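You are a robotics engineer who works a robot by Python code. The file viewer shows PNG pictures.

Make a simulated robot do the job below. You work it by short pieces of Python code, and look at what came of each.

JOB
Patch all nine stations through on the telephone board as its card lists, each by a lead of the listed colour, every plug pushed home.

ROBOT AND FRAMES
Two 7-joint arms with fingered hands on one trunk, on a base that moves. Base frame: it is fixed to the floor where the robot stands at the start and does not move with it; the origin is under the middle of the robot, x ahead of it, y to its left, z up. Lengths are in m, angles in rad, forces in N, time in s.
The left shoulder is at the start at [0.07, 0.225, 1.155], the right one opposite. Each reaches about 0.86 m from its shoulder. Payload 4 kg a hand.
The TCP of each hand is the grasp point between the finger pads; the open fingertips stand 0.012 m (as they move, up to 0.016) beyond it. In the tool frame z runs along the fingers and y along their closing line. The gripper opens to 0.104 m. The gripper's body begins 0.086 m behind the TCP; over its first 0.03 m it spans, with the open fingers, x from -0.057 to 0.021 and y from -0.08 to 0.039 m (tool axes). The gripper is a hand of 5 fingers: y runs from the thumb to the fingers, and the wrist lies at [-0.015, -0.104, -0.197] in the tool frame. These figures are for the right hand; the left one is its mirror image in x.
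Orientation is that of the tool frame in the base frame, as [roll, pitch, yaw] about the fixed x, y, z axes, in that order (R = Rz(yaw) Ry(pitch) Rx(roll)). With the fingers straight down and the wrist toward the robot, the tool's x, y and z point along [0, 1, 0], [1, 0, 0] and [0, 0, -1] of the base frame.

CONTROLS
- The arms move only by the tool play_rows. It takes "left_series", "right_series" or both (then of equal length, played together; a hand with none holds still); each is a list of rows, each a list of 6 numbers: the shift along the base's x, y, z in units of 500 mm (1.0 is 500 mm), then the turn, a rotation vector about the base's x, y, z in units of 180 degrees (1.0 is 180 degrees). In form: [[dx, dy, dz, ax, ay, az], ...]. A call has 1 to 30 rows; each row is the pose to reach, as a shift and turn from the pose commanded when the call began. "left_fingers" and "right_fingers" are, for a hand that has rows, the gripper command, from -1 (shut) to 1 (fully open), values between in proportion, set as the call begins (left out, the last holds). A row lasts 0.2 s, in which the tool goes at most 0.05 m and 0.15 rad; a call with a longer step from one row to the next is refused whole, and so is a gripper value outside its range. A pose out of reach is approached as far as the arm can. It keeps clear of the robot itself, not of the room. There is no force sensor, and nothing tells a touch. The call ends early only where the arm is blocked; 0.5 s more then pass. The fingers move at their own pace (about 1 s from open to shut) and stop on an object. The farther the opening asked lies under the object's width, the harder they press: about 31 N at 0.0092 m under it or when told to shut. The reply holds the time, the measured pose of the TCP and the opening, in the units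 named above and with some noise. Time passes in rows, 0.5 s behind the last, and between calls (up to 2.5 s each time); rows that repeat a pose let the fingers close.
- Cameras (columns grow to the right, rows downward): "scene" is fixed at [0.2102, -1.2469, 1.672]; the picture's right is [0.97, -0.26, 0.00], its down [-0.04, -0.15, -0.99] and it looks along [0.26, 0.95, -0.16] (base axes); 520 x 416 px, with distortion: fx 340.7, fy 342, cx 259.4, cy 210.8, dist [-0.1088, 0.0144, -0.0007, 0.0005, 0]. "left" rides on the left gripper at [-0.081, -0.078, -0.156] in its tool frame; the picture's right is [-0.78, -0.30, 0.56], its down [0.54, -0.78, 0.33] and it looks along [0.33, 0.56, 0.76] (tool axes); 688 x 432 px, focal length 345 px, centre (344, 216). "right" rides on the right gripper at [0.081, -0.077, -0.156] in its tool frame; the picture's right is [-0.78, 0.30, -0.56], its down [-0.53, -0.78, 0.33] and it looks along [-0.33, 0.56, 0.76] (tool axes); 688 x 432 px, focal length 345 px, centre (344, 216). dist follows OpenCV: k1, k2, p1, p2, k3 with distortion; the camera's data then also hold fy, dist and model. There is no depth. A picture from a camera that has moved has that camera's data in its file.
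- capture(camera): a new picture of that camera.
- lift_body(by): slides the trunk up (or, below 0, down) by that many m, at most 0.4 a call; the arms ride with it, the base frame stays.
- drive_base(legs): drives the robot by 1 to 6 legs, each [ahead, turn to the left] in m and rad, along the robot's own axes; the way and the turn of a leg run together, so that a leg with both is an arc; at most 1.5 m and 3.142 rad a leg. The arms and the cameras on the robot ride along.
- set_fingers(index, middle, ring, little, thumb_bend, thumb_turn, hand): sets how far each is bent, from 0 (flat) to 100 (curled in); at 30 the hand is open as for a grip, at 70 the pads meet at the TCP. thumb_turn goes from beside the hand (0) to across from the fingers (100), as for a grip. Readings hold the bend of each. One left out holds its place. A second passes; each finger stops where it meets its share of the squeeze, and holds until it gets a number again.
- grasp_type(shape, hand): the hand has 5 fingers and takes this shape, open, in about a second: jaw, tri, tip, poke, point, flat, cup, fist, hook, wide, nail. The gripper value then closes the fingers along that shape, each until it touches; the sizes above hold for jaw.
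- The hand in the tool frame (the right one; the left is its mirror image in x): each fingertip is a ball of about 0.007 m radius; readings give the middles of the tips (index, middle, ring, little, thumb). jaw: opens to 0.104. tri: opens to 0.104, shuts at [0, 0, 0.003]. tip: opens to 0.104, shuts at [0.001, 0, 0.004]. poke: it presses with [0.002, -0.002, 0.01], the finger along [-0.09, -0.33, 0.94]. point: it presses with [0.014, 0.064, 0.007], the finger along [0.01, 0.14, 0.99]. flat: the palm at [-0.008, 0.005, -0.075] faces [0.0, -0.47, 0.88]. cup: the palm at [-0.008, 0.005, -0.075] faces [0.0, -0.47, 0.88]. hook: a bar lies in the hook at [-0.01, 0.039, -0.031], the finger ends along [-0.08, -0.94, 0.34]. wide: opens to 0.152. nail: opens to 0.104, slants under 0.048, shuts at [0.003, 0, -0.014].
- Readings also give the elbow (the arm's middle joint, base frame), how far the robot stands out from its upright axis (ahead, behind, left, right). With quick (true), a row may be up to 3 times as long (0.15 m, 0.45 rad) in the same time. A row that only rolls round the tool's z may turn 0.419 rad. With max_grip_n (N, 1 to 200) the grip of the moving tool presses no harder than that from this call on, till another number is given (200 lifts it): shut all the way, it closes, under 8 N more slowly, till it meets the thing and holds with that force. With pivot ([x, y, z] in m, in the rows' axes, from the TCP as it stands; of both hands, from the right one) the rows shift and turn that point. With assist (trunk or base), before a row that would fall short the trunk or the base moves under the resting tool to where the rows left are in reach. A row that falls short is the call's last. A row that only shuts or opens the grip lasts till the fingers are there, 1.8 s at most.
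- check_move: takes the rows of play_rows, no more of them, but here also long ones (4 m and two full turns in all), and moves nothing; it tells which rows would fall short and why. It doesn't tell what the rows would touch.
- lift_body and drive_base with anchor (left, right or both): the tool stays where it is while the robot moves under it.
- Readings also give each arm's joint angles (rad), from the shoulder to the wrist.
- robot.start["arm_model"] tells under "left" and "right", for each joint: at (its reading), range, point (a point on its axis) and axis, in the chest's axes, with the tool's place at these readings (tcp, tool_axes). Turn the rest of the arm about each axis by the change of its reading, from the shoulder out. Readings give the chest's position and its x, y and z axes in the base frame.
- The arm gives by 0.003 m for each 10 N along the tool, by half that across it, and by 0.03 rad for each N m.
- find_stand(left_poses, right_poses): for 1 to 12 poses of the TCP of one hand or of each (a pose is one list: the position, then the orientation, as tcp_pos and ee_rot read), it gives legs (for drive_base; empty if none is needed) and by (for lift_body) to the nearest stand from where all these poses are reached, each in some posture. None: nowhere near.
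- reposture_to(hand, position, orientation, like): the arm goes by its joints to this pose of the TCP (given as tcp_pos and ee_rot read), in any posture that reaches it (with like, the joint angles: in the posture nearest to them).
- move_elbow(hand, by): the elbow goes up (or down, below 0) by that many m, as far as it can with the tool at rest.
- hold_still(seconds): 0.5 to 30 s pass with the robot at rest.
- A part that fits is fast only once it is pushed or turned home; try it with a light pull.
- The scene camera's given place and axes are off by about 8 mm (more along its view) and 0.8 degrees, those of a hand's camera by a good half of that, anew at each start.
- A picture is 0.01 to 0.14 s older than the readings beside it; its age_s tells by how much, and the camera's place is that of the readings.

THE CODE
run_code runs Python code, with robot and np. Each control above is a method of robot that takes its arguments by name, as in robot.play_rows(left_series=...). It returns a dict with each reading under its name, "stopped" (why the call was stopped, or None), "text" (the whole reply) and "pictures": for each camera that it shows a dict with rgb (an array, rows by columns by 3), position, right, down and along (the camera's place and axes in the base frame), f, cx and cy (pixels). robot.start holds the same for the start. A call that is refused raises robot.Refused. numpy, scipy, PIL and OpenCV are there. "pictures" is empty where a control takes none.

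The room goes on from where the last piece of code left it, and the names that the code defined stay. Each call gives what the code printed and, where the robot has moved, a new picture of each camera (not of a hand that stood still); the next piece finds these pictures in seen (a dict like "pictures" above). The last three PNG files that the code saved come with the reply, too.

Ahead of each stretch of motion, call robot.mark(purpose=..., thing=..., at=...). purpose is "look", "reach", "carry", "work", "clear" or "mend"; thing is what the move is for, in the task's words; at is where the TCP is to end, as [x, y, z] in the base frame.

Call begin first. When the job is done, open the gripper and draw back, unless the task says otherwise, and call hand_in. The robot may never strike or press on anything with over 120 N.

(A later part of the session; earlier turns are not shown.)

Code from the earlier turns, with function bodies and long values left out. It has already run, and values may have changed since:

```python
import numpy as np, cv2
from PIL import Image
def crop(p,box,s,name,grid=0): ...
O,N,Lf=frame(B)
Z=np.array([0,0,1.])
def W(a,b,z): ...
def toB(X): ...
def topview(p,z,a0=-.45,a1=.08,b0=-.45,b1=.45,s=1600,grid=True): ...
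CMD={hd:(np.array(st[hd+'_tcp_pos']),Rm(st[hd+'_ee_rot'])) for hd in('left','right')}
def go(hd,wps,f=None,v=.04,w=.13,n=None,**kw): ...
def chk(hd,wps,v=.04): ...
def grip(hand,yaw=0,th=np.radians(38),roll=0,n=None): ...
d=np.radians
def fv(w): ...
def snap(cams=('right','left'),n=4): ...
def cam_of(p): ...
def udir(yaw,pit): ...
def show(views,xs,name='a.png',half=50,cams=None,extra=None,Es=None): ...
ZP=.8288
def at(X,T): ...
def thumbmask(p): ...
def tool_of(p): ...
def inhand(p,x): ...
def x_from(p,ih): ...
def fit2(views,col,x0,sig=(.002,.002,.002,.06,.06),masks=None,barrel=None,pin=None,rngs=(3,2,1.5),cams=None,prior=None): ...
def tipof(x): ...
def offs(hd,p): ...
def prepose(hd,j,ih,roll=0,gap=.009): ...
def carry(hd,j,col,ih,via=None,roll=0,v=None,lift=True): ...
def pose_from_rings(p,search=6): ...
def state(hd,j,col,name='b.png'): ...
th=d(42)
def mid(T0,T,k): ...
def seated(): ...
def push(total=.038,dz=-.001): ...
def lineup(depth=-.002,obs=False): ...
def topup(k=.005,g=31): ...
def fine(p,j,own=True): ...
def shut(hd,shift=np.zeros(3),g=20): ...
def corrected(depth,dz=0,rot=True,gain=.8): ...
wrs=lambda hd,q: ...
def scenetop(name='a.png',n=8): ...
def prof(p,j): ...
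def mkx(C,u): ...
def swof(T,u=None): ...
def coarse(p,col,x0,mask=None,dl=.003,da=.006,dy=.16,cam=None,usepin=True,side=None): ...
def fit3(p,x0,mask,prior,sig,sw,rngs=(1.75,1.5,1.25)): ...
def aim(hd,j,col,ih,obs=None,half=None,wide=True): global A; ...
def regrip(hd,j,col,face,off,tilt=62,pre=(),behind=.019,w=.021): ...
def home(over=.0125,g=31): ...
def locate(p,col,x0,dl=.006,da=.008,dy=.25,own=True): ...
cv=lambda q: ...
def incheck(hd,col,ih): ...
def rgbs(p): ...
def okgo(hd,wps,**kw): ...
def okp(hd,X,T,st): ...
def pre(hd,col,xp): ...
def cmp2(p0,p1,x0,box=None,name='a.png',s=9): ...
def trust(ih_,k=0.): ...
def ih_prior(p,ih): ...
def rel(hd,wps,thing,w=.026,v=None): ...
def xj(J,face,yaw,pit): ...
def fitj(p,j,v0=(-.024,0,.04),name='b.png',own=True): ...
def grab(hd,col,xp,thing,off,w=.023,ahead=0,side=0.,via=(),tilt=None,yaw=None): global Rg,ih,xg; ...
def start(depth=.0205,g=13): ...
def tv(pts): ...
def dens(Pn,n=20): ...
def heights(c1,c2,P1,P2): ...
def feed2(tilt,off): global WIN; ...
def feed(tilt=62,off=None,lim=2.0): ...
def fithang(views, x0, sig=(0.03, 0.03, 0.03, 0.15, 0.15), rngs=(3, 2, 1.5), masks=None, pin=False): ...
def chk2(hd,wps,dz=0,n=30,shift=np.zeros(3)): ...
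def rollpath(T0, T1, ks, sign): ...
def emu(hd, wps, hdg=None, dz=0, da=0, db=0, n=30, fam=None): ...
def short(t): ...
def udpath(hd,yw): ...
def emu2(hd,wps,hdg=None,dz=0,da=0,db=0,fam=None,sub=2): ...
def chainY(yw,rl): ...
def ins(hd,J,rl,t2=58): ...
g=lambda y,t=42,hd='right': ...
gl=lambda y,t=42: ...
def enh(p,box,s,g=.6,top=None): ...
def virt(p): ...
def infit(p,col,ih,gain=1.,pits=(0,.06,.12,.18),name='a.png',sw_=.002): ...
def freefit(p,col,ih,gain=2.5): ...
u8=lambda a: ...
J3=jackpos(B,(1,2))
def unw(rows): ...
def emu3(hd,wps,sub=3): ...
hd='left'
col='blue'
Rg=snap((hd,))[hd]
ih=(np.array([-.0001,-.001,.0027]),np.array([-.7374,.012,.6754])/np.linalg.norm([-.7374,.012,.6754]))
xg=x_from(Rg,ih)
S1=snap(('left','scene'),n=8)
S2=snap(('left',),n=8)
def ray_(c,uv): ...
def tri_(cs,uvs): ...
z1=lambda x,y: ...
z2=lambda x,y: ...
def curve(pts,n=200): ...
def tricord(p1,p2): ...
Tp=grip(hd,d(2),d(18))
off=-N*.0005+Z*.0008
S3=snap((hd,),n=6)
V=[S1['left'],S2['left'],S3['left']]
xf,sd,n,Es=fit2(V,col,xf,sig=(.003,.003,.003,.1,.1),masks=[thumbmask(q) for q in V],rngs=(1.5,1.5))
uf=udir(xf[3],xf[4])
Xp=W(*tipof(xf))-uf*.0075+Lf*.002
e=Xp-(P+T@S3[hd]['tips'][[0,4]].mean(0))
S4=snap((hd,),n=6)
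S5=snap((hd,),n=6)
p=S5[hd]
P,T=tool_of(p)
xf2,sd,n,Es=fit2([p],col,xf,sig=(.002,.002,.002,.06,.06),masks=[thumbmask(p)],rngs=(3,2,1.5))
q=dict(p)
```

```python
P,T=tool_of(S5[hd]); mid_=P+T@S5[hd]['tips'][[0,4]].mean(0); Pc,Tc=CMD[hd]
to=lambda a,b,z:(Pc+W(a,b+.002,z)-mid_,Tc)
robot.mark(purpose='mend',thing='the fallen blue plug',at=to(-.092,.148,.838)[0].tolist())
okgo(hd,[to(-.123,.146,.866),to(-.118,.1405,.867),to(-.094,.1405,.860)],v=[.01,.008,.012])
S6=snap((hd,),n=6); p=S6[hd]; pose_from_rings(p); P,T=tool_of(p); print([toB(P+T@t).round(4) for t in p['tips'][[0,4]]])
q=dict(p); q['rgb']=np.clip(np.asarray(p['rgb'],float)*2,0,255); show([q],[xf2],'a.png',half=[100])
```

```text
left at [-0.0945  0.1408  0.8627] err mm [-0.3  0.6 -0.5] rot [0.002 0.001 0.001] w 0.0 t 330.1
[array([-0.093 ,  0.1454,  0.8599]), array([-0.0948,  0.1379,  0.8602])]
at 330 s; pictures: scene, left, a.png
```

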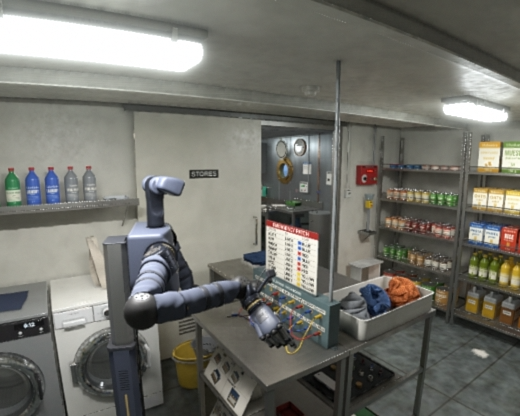

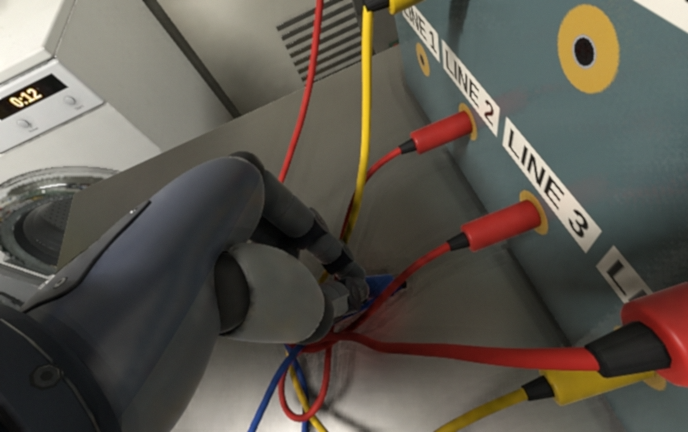

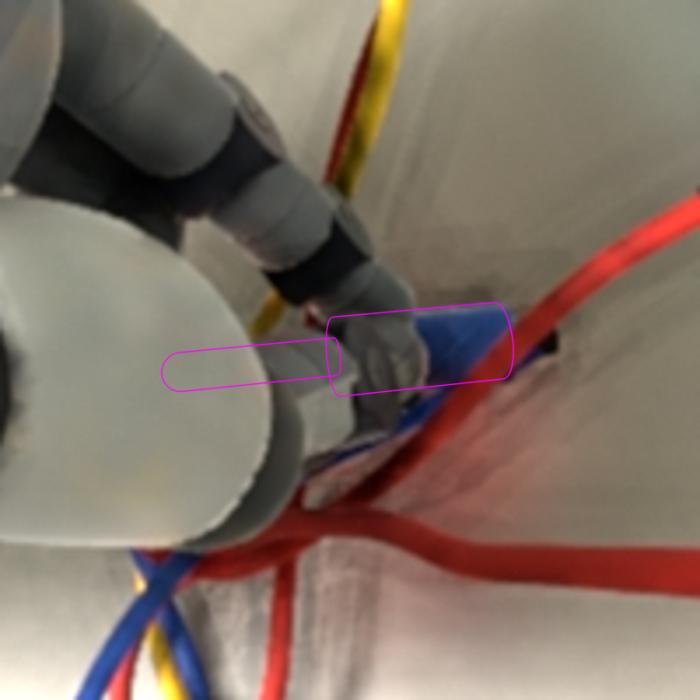

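```python
P,T=tool_of(S6[hd]); mid_=P+T@S6[hd]['tips'][[0,4]].mean(0); Pc,Tc=CMD[hd]
to=lambda a,b,z:(Pc+W(a,b+.002,z)-mid_,Tc)
go(hd,[to(-.093,.1435,.858),to(-.092,.1455,.851)],f=fv(.019),n=3,max_grip_n=9)
S7=snap((hd,),n=6); p=S7[hd]; pose_from_rings(p); P,T=tool_of(p); print([toB(P+T@t).round(4) for t in p['tips'][[0,4]]])
q=dict(p); q['rgb']=np.clip(np.asarray(p['rgb'],float)*2,0,255); show([q],[xf2],'a.png',half=[80])
```

```text
left at [-0.0919  0.1448  0.8522] err mm [ 0.4 -1.3 -2. ] rot [ 0.004 -0.001  0.003] w 0.0199 t 331.2
[array([-0.0936,  0.1642,  0.8501]), array([-0.0932,  0.1312,  0.8508])]
at 331 s; pictures: scene, left, a.png
```

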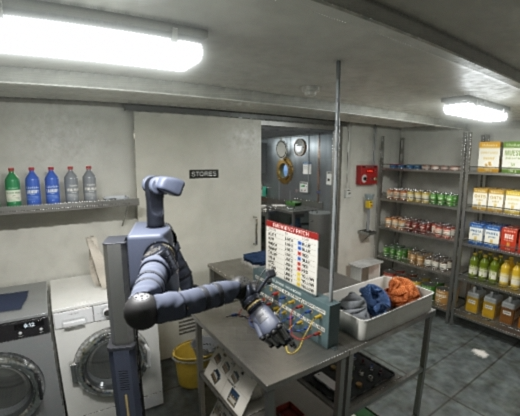

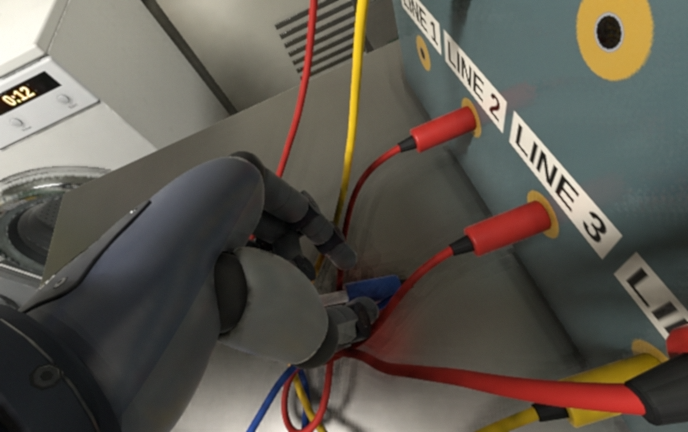

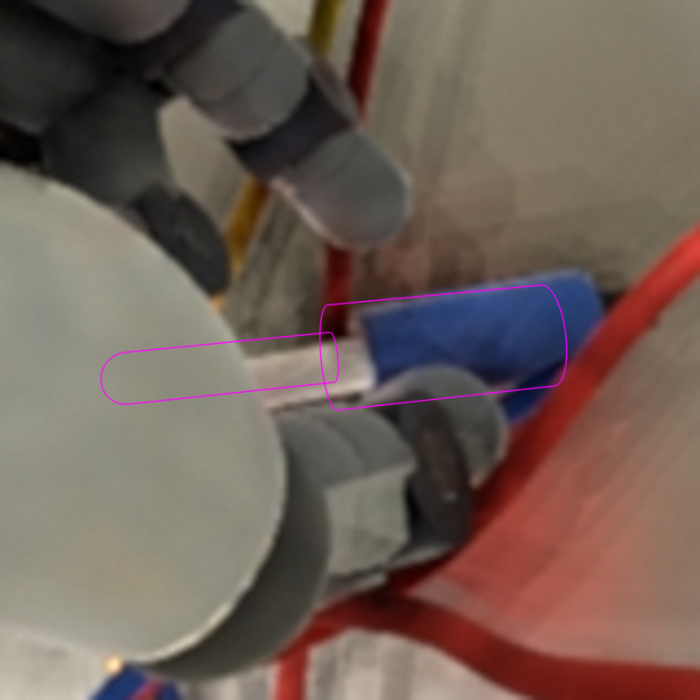

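```python
zc=lambda pt:max(.822+.0069*np.cos(pt)+.0151*np.sin(pt),.8245+.0251*np.sin(pt))
def refit(p,x0,pits=(.15,.3,.45),gain=2):
    q=dict(p); q['rgb']=np.clip(np.asarray(p['rgb'],float)*gain,0,255); m=thumbmask(p); out=[]
    for pt in pits:
        x1=coarse(q,col,np.r_[x0[:2],zc(pt),x0[3],pt],m,dl=.005,da=.008,dy=.2)
        x,sd,n,Es=fit2([q],col,x1,sig=(.004,.004,.01,.15,.15),masks=[m],rngs=(2,1.5,1.5),prior=lambda x:np.array([(x[2]-zc(x[4]))/.0004])); print(x,n,sd.round(4)); out.append((sum(n[0]),x,Es))
    b_=max(out,key=lambda z:z[0]); show([q],[b_[1]],'a.png',half=[70],Es=b_[2]); return b_[1]
xf3=refit(S7[hd],np.r_[-.086,.146,.835,d(178),.4])
```

```text
[-0.0852  0.1455  0.833   3.0648  0.3018] [(73, 18)] [0.0001 0.0002 0.0004 0.0088 0.0199]
[-0.0852  0.1455  0.8331  3.0661  0.3053] [(73, 18)] [0.0001 0.0002 0.0004 0.0089 0.0202]
[-0.0851  0.1454  0.8331  3.069   0.3131] [(73, 17)] [0.0001 0.0002 0.0004 0.0091 0.0206]
at 331 s; pictures: a.png
```

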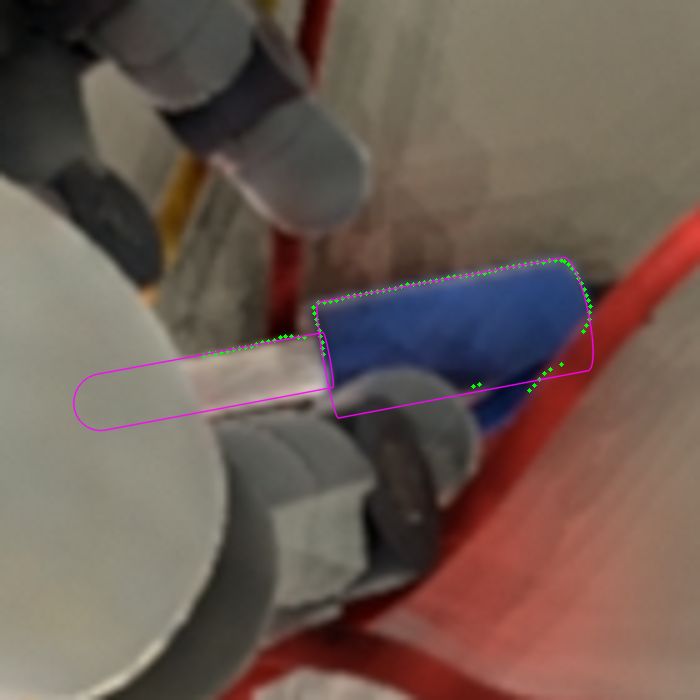

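```python
P,T=tool_of(S7[hd]); mid_=P+T@S7[hd]['tips'][[0,4]].mean(0); Pc,Tc=CMD[hd]
to=lambda a,b,z:(Pc+W(a,b+.002,z)-mid_,Tc)
go(hd,[to(-.087,.1462,.843),to(-.0865,.1462,.8305)],n=3)
S8=snap((hd,),n=6); p=S8[hd]; pose_from_rings(p); P,T=tool_of(p); print([toB(P+T@t).round(4) for t in p['tips'][[0,4]]],p['tips'][[0,4]])
xf4=refit(p,xf3,pits=(.05,.2,.35))
```

```text
left at [-0.0858  0.1475  0.8349] err mm [-0.3  0.9  0.6] rot [ 0.004 -0.001  0.003] w 0.0169 t 332.3
[array([-0.0869,  0.1659,  0.8306]), array([-0.0872,  0.1318,  0.8321])] [[-0.0007  0.0173  0.0049]
 [ 0.0003 -0.0167  0.0028]]
[-0.0787  0.1453  0.8328  3.2272  0.2788] [(99, 11)] [0.0001 0.0002 0.0003 0.0085 0.0156]
[-0.0787  0.1453  0.8327 -3.0542  0.2804] [(98, 10)] [0.0001 0.0002 0.0003 0.0086 0.0157]
[-0.0787  0.1453  0.8328 -3.0495  0.2879] [(99, 9)] [0.0001 0.0002 0.0003 0.009  0.0162]
at 332 s; pictures: scene, left, a.png
```

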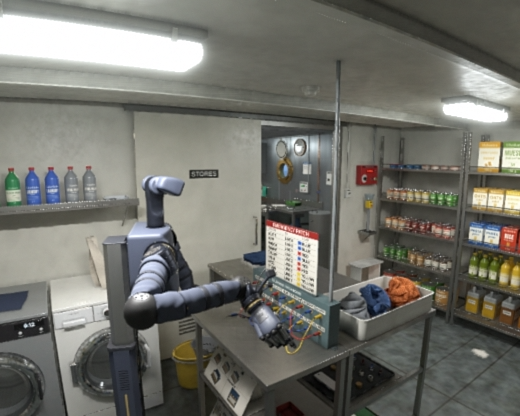

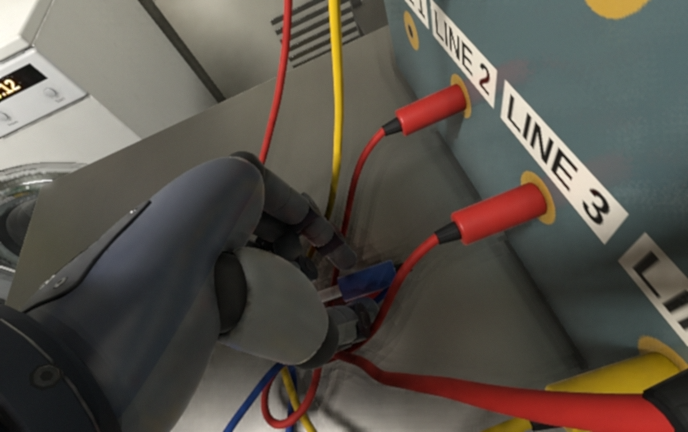

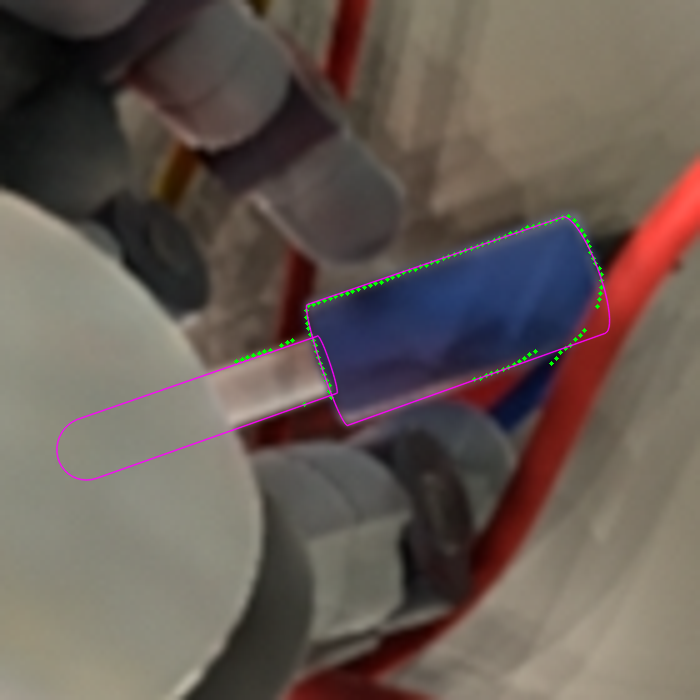

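```python
shut(hd,N*.003+Z*.0015-Lf*.0013,g=9)
S9=snap((hd,),n=6); p=S9[hd]; pose_from_rings(p); P,T=tool_of(p); tb=[toB(P+T@t).round(4) for t in p['tips'][[0,4]]]; print(tb)
xf5=refit(p,xf4,pits=(.15,.3))
```

```text
left at [-0.0853  0.1447  0.8345] err mm [-2.8 -0.6 -1.3] rot [ 0.002 -0.001  0.001] w 0.0073 t 333.4
[[-0.0013, 0.0091, 0.004], [-0.0003, -0.0136, 0.003]]
[array([-0.0841,  0.1557,  0.8323]), array([-0.0845,  0.133 ,  0.8328])]
[-0.0762  0.1416  0.8323 -3.0192  0.2435] [(69, 3)] [0.0001 0.0002 0.0004 0.0113 0.0232]
[-0.0762  0.1416  0.8324 -3.0167  0.2466] [(69, 3)] [0.0001 0.0002 0.0004 0.0114 0.0232]
at 333 s; pictures: scene, left, a.png
```

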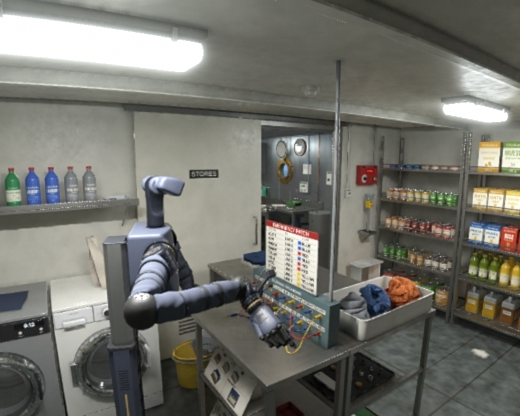

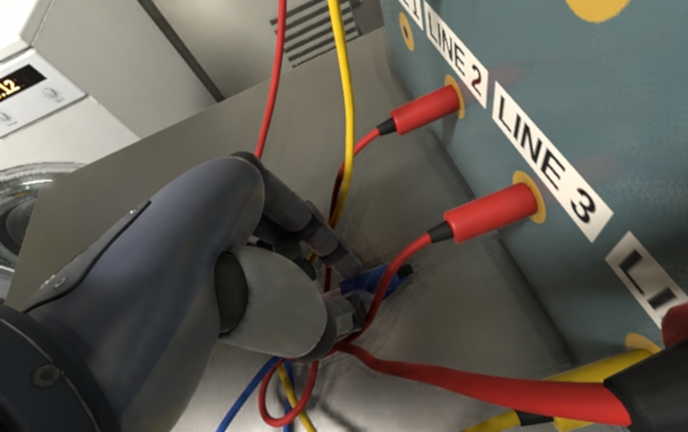

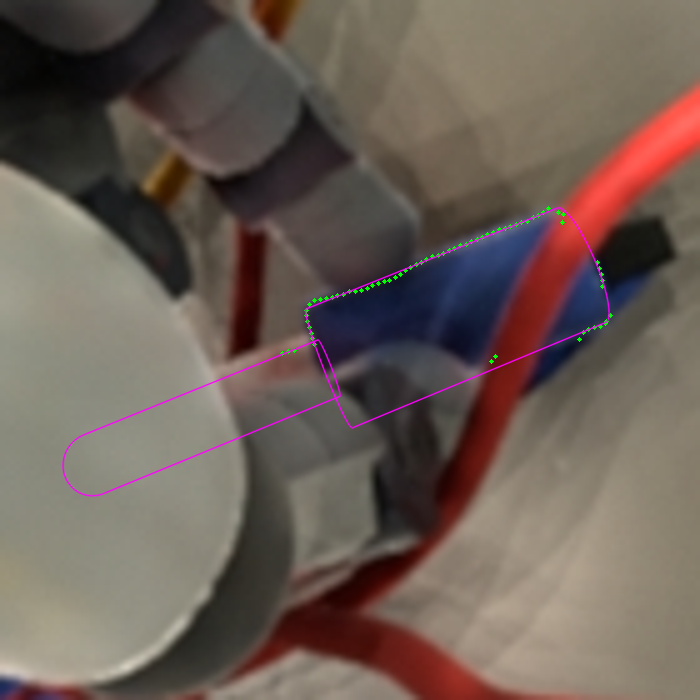

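```python
ihr=inhand(S9[hd],xf5); P,T=CMD[hd]; Tl=grip(hd,d(-190),d(31)); ul=Tl@ihr[1]; print(ihr,np.degrees([np.arctan2(ul@Lf,ul@N),np.arcsin(ul[2])]))
Xl=W(-.247,.105,.8315)
wps=[(P+Z*.012,T),(P+Z*.05-N*.006,T),at(W(-.15,.135,.915),grip(hd,d(-25),d(20))),at(W(-.225,.115,.905),grip(hd,d(-100),d(20))),at(Xl+Z*.03,grip(hd,d(-180),d(29))),at(Xl+Z*.008,Tl)]
print(emu3(hd,wps+[at(Xl,Tl),at(Xl+Z*.04,Tl),at(Xl+Z*.05,grip(hd,d(-5),th)),at(Xl,grip(hd,d(-5),th))]))
robot.mark(purpose='mend',thing='the fallen blue plug',at=at(Xl,Tl)[0].tolist())
r=okgo(hd,wps[:2],v=[.008,.016]); print(np.array(r[hd+'_fingertips'])[[0,4]])
p=snap((hd,))[hd]; q=dict(p); q['rgb']=np.clip(np.asarray(p['rgb'],float)*1.6,0,255); crop(q,(250,150,500,432),4,'a.png')
```

```text
(array([-0.0083, -0.0053,  0.0062]), array([ 0.8441, -0.0827, -0.5298])) [-5.2546  1.114 ]
every row is in reach
left at [-0.089   0.1449  0.8861] err mm [-0.5 -0.4  0.3] rot [ 0.002 -0.001  0.001] w 0.0028 t 334.8
[[-0.0008  0.0083  0.0053]
 [ 0.0009 -0.013   0.0033]]
at 335 s; pictures: scene, left, a.png
```

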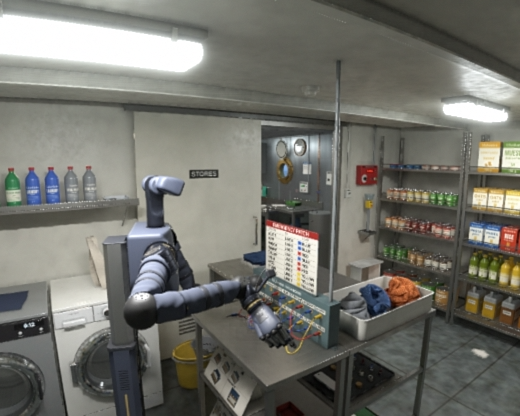

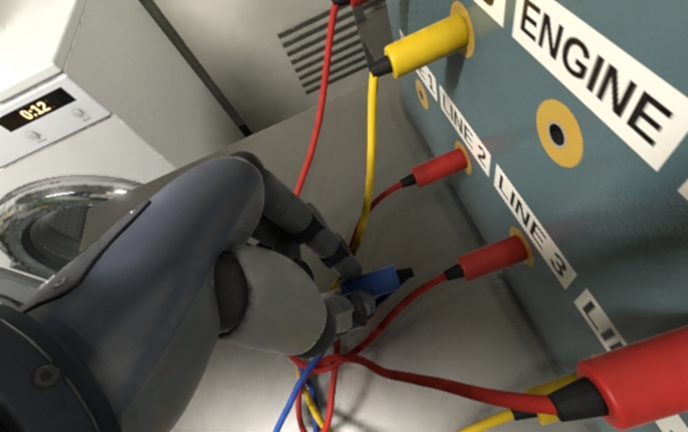

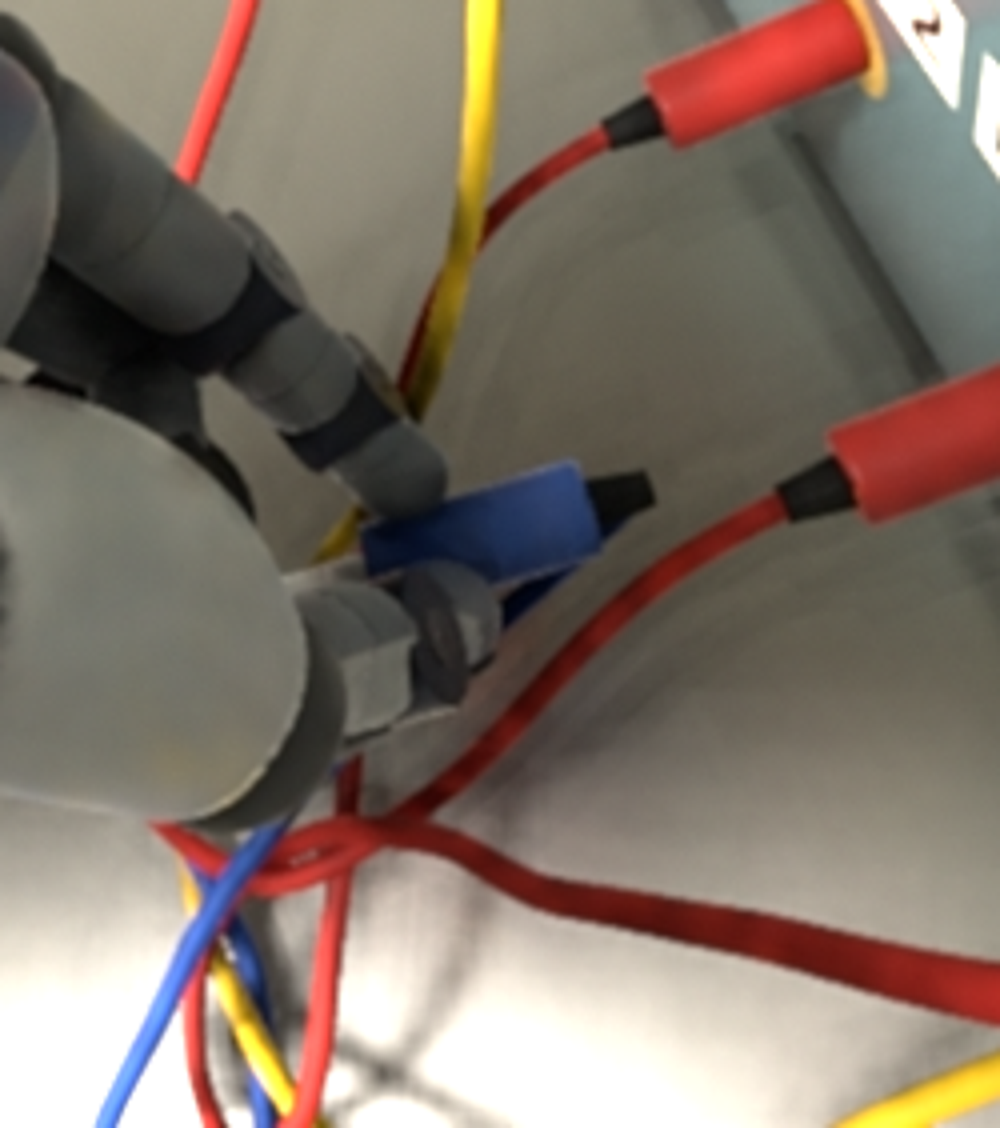

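```python
wps[2]=at(W(-.16,.135,.91),grip(hd,d(-12),d(20)))
r=okgo(hd,wps[2:],v=[.04,.04,.035,.015],w=.145,max_grip_n=7); print(np.array(r[hd+'_fingertips'])[[0,4]])
S10=snap((hd,)); p=S10[hd]; pose_from_rings(p); xl=x_from(p,ihr); print(xl); show([p],[xl],'a.png',half=[90])
```

```text
left at [-0.2472  0.1029  0.8421] err mm [-1.9 -1.3 -0.4] rot [-0.003  0.003  0.003] w 0.0027 t 340.1
[[-0.0008  0.0083  0.0053]
 [ 0.0005 -0.0118  0.0029]]
[-0.2568  0.1095  0.8421 -0.0893  0.0166]
at 340 s; pictures: scene, left, a.png
```

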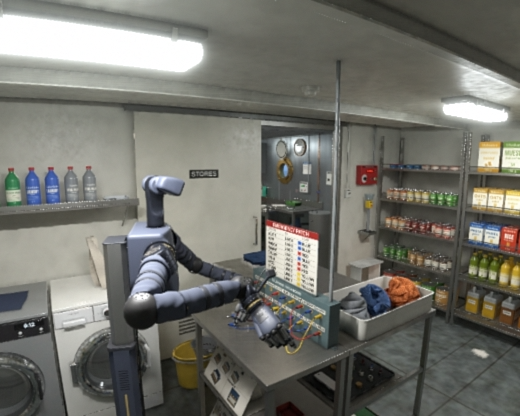

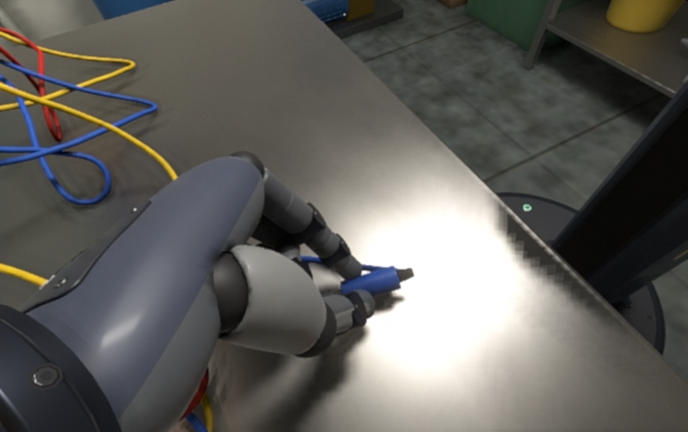

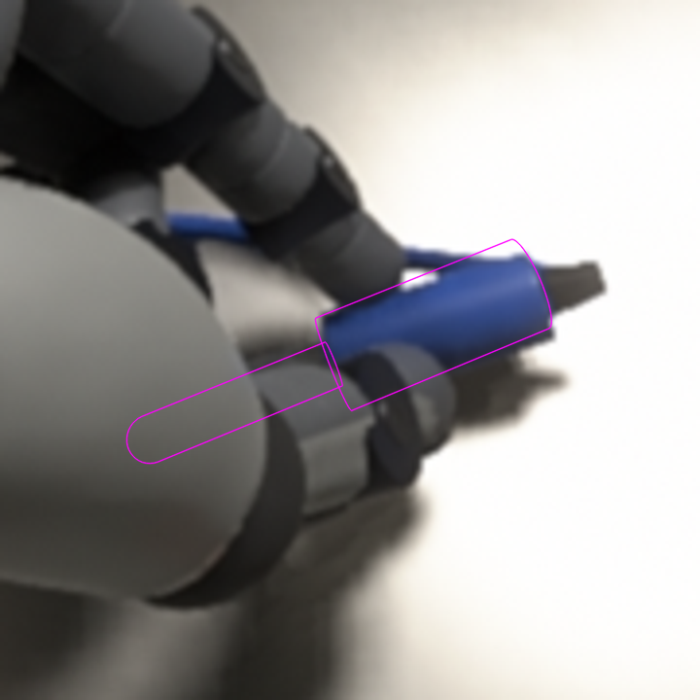

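```python
Image.fromarray(topview(cam_of(p),.835,a0=-.38,a1=-.05,b0=-.15,b1=.25,s=2800)).save('b.png')
sc=snap(('scene',),n=8)['scene']; crop(sc,(210,290,300,350),12,'c.png')
```

```text
at 340 s; pictures: b.png, c.png
```

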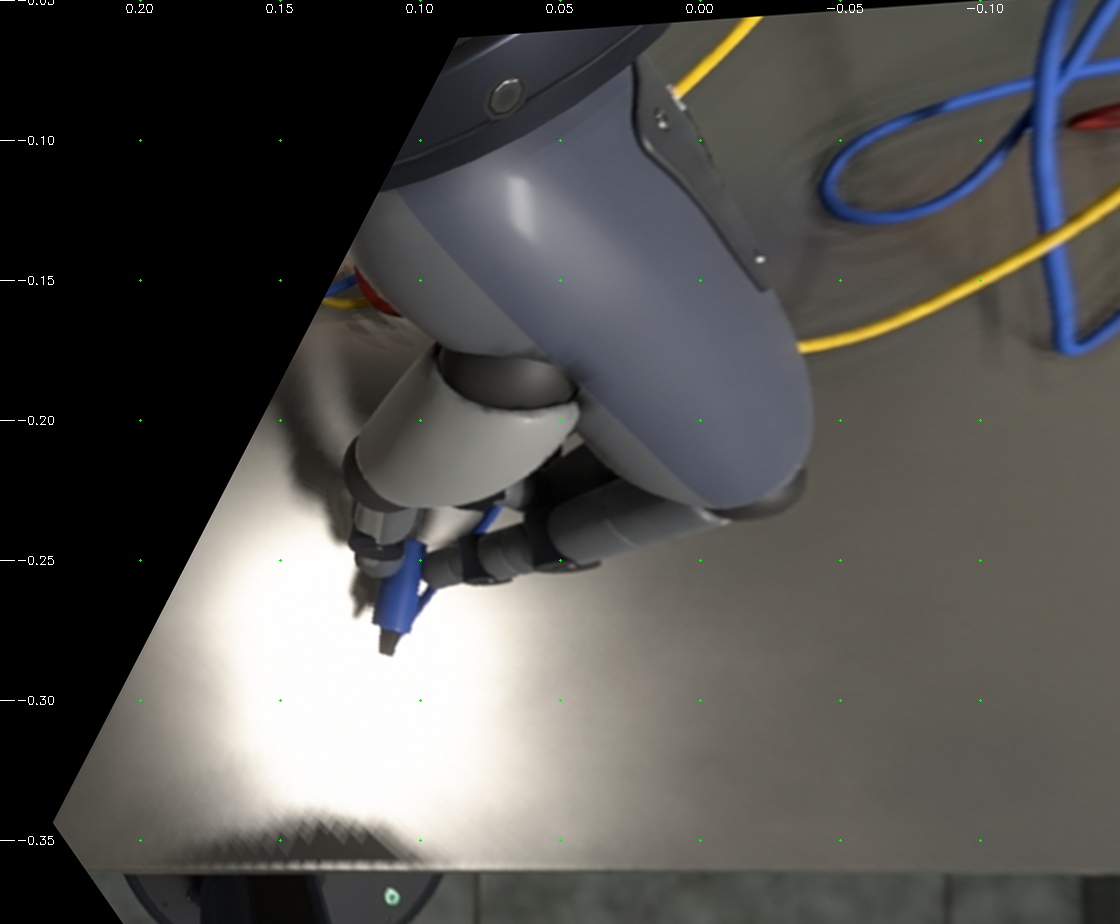

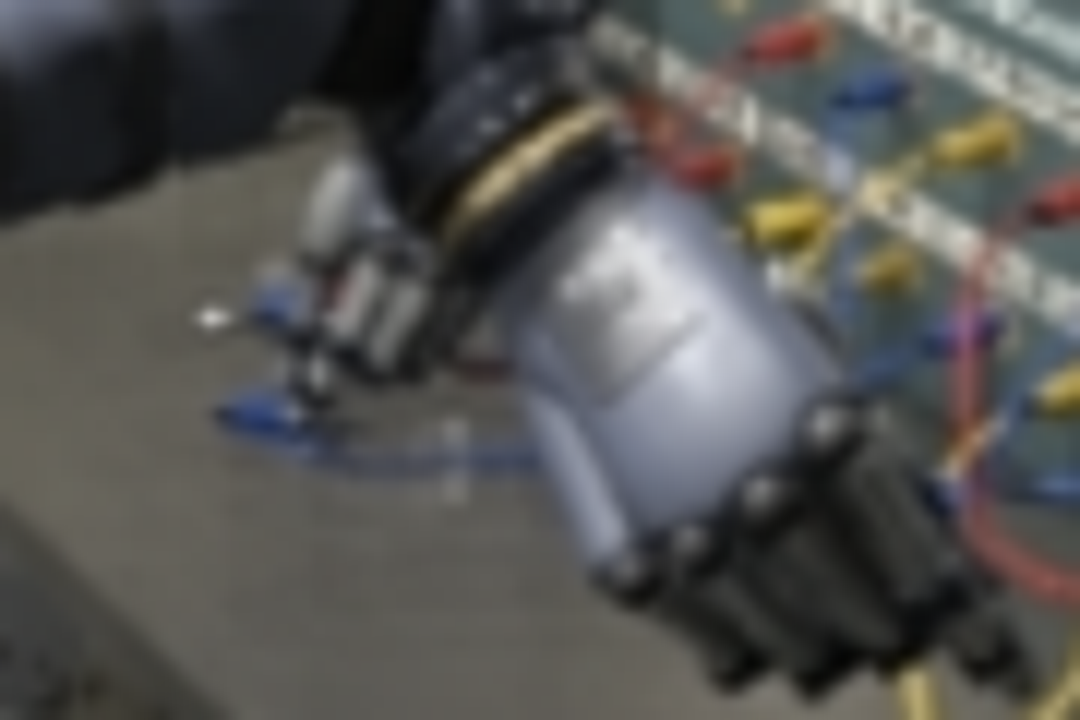

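```python
X=W(-.25,.115,ZP)
for yw_ in(10,20,30,40):
    Tq=grip(hd,d(yw_),th)
    print(yw_,emu3(hd,[at(Xl,grip(hd,d(-160),d(31))),at(X+Z*.05,grip(hd,d(-150),d(31))),at(X+Z*.06,grip(hd,d(-70),d(31))),at(X+Z*.04,Tq),at(X,Tq),at(X+Z*.05,Tq),at(J3-N*.1,grip(hd,0,th)),at(J3-N*.025,grip(hd,0,th)),at(J3-N*.005,grip(hd,0,d(61)))],sub=3))
```

```text
10 every row is in reach
20 left: row 18 (row 18: the arm would meet the robot's body; short by 0.005 m and 0.0 rad; another posture of the arm reaches the last pose; )
30 left: row 12, 13, 14, 15, 16, 17, 18, 19 (row 12: the arm would meet the robot's body; short by 0.003 m and 0.192 rad; another posture of the arm reaches the last pose; )
40 left: row 12, 13, 14, 15, 16, 17, 18, 19, 20 (row 12: the arm would meet the robot's body; short by 0.004 m and 0.384 rad; another posture of the arm reaches the last pose; )
at 340 s; pictures: scene
```

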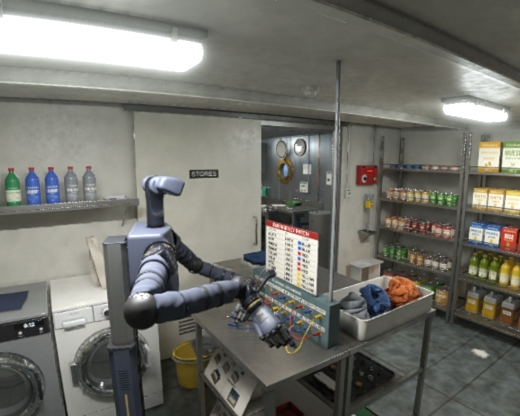

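```python
Tl=grip(hd,d(-166),d(31)); Xl=W(-.240,.117,.8322)
robot.mark(purpose='mend',thing='the fallen blue plug',at=at(Xl,Tl)[0].tolist())
okgo(hd,[at(Xl+Z*.005,Tl),at(Xl,Tl)],v=[.01,.005],w=.12)
Xh=W(-.252,.115,ZP); Tn=grip(hd,d(8),th); u=udir(d(8),0)
wps=[at(Xl+Z*.001,Tl),at(Xl+Z*.035,Tl),at(Xh+Z*.075-N*.01,grip(hd,d(-80),d(28))),at(Xh-u*.03+Z*.055,Tn)]
robot.mark(purpose='reach',thing='the blue plug for ENGINE',at=at(Xh,Tn)[0].tolist())
okgo(hd,wps,f=fv(.024),v=[.0005,.02,.04,.04],w=.145,max_grip_n=9)
Vw=snap((hd,)); p=Vw[hd]; print(pose_from_rings(p)[1:],len(p['rings']))
Image.fromarray(topview(cam_of(p),ZP,a0=-.34,a1=.02,b0=-.1,b1=.36,s=2600)).save('b.png')
```

```text
left at [-0.239   0.1158  0.836 ] err mm [-0.8 -1.1  0.8] rot [-0.002  0.001 -0.001] w 0.0027 t 341.6
left at [-0.2865  0.1115  0.8859] err mm [-2.4  0.5 -0.5] rot [-0.003 -0.001  0.004] w 0.0239 t 348.0
(array([-0.4, -0.5,  0.5,  0.6, -0.3, -0.1]), 0.08) 2
at 348 s; pictures: scene, left, b.png
```

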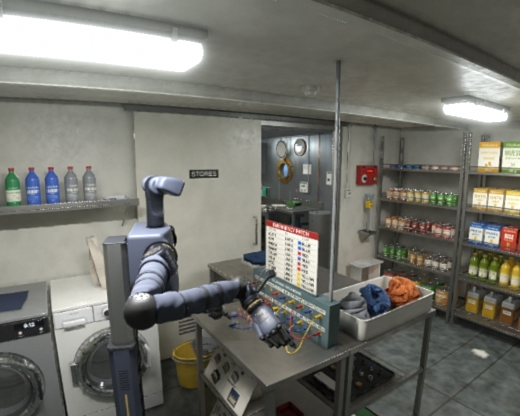

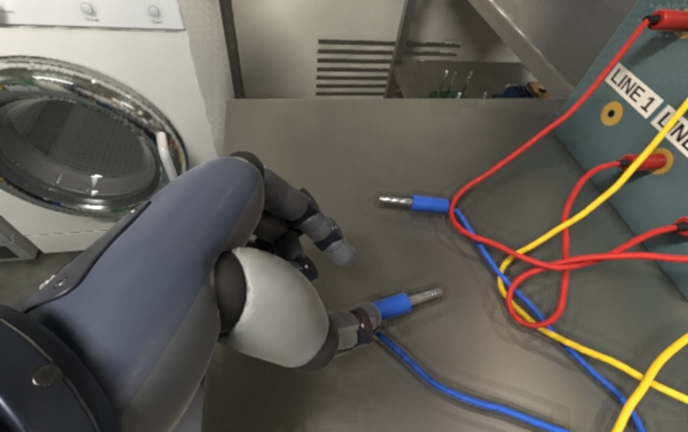

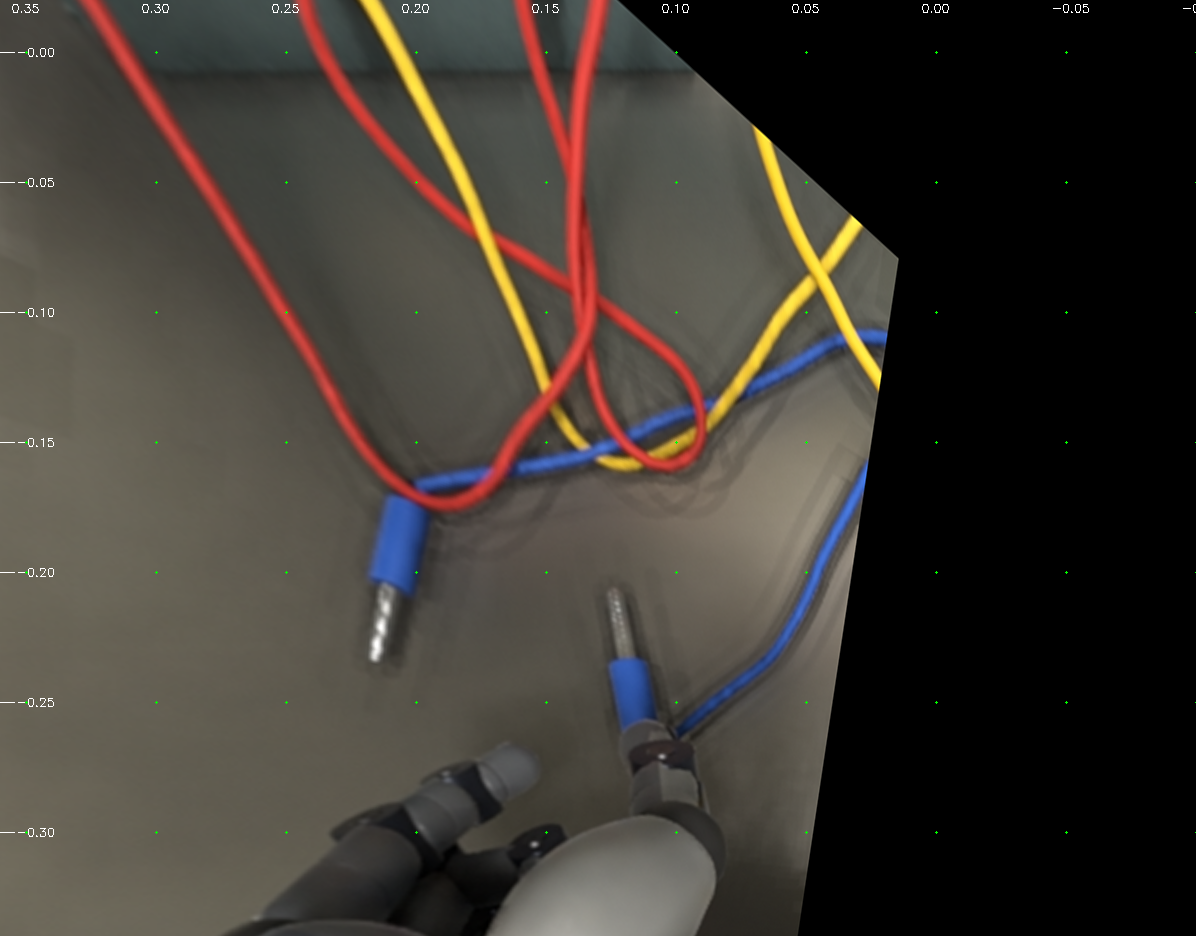

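```python
xb=locate(p,col,(-.248,.1175,d(9))); o=offs(hd,p); print(np.array([o[0]@N,o[0]@Lf,o[0][2]])*1e3)
print(grab(hd,col,xb,'the blue plug for ENGINE',-N*.0012-Lf*.0001+Z*.0008,w=.022,ahead=.0005))
```

```text
lying [-0.2506  0.1157  0.8287  0.189  -0.0102] [(66, 51)]
[-2.28    0.628   0.5431]
left at [-0.2519  0.1165  0.8312] err mm [-0.3 -1.2  1.4] rot [ 0.001 -0.005  0.003] w 0.0225 t 349.5
tips [[-0.2522, 0.136, 0.8286], [-0.2461, 0.0987, 0.8297]]
rings 1 plug [-0.2506  0.1155  0.8287  0.1901 -0.0068] [(74, 68)] tips(along,left,up) [[1.5, 21.4, 0.6], [0.5, -16.4, 1.6]] off [-1.3 -0.5  2.1]
left at [-0.2521  0.1152  0.8312] err mm [-0.6 -2.   1.4] rot [ 0.001 -0.005  0.003] w 0.0066 t 350.4
[[-0.001, 0.0126, 0.0036], [-0.0025, -0.013, 0.0041]]
held [-0.2506  0.1154  0.8288  0.1947 -0.0053] [(64, 69)] ih (array([ 0.0006, -0.0015,  0.0039]), array([-0.7361,  0.0024,  0.6769])) tips-plug (along,left,up) mm 1.8 1.3 1.6
True
at 350 s; pictures: scene, left, a.png, c.png
```

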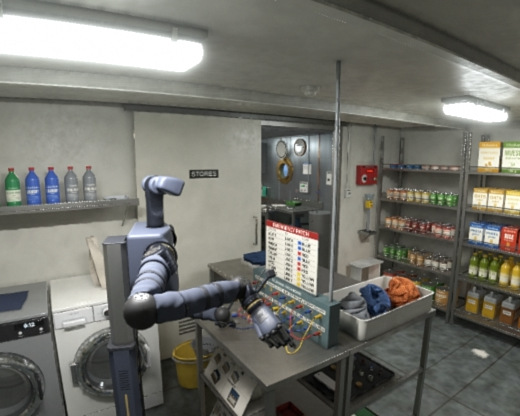

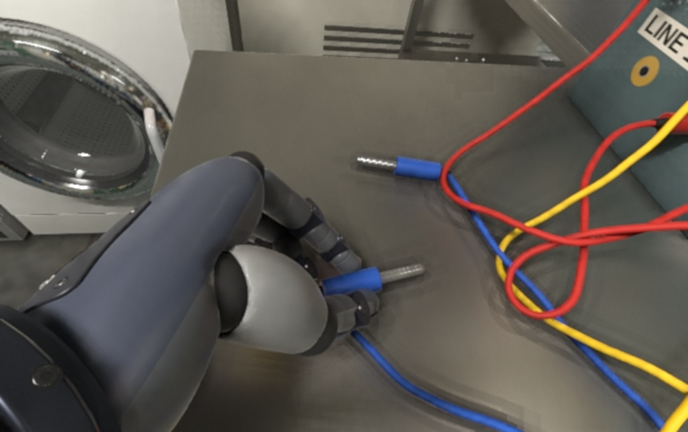

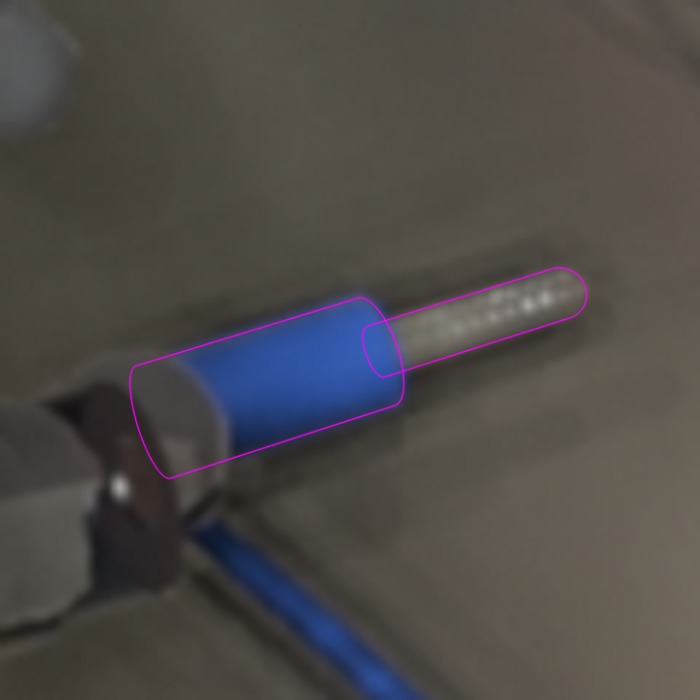

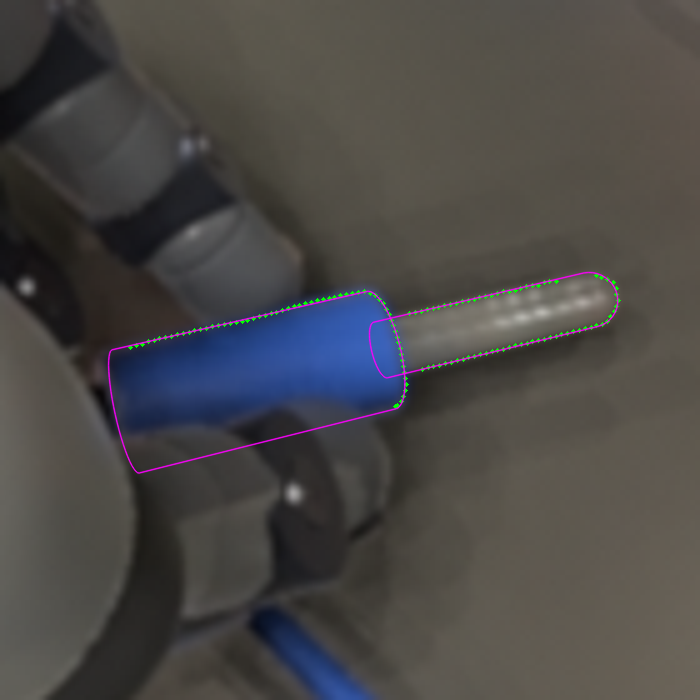

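```python
j=(1,2); ROLL=0; Pp,T=prepose(hd,j,ih,0); P0,T0_=CMD[hd]
via=[at(W(-.235,.119,.89),grip(hd,d(6),th)),at(W(-.16,.128,.955),grip(hd,d(2),th))]
t=chk(hd,via+[(Pp,T),(Pp+N*.02,T)]); print(t[:100])
if t.startswith('every'):
    carry(hd,j,col,ih,via=lambda P,T0,Pp,T:via,roll=0,v=[.035,.04,.035],lift=True)
    cmp2(Rg,A['p'],xg,name='b.png'); i2,q2,x2=infit(A['p'],col,ih,1.,pits=(0,.04),name='c.png',sw_=.002); print((tipof(x_from(A['p'],i2))-toB(J3))*1e3)
```

```text
every row is in reach
left fingertips at the last pose, as now bent (base frame): [[0.69, 0.473, 0.9
left at [-0.0549  0.1328  0.9676] err mm [ 0.3 -0.4 -0.4] rot [ 0.001 -0.     0.004] w 0.009 t 352.9
[[-0.001, 0.0126, 0.0036], [-0.0025, -0.0124, 0.0032]]
rings (array([-2.2, -0.2,  0.7,  0.5, -0.1,  0.4]), 0.19) 6
pred tip [-8.9  1.1 -1.2] [0.006  0.0003]
    [-10.    2.1  -0.6] [0.0239 0.0154] (0.89, 1.02, 109) [-0.0011  0.0002 -0.0001  0.0179  0.0151]
    [-10.    2.3  -1.2] [0.0289 0.003 ] (0.7, 1.03, 109) [-0.0011  0.0002 -0.0001  0.0229  0.0027]
    [-9.9  1.6  0.3] [0.0134 0.0376] (1.06, 1.03, 119) [-0.001   0.0003 -0.0001  0.0074  0.0372]
    [-9.9  1.6  0.3] [0.0137 0.0377] (1.06, 1.03, 117) [-0.001   0.0002 -0.0001  0.0076  0.0373]
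tip [-9.9  1.6  0.3] [0.0134 0.0376]
[ 0.034 -0.026] (0.49, 1.04, 112) tips-plug [2.5 1.9 2.1]
[0.008 0.031] (1.06, 1.03, 119) tips-plug [2.3 1.8 2.4]
[-9.8226  1.6865  0.2108]
at 353 s; pictures: scene, left, a.png, b.png, c.png
```

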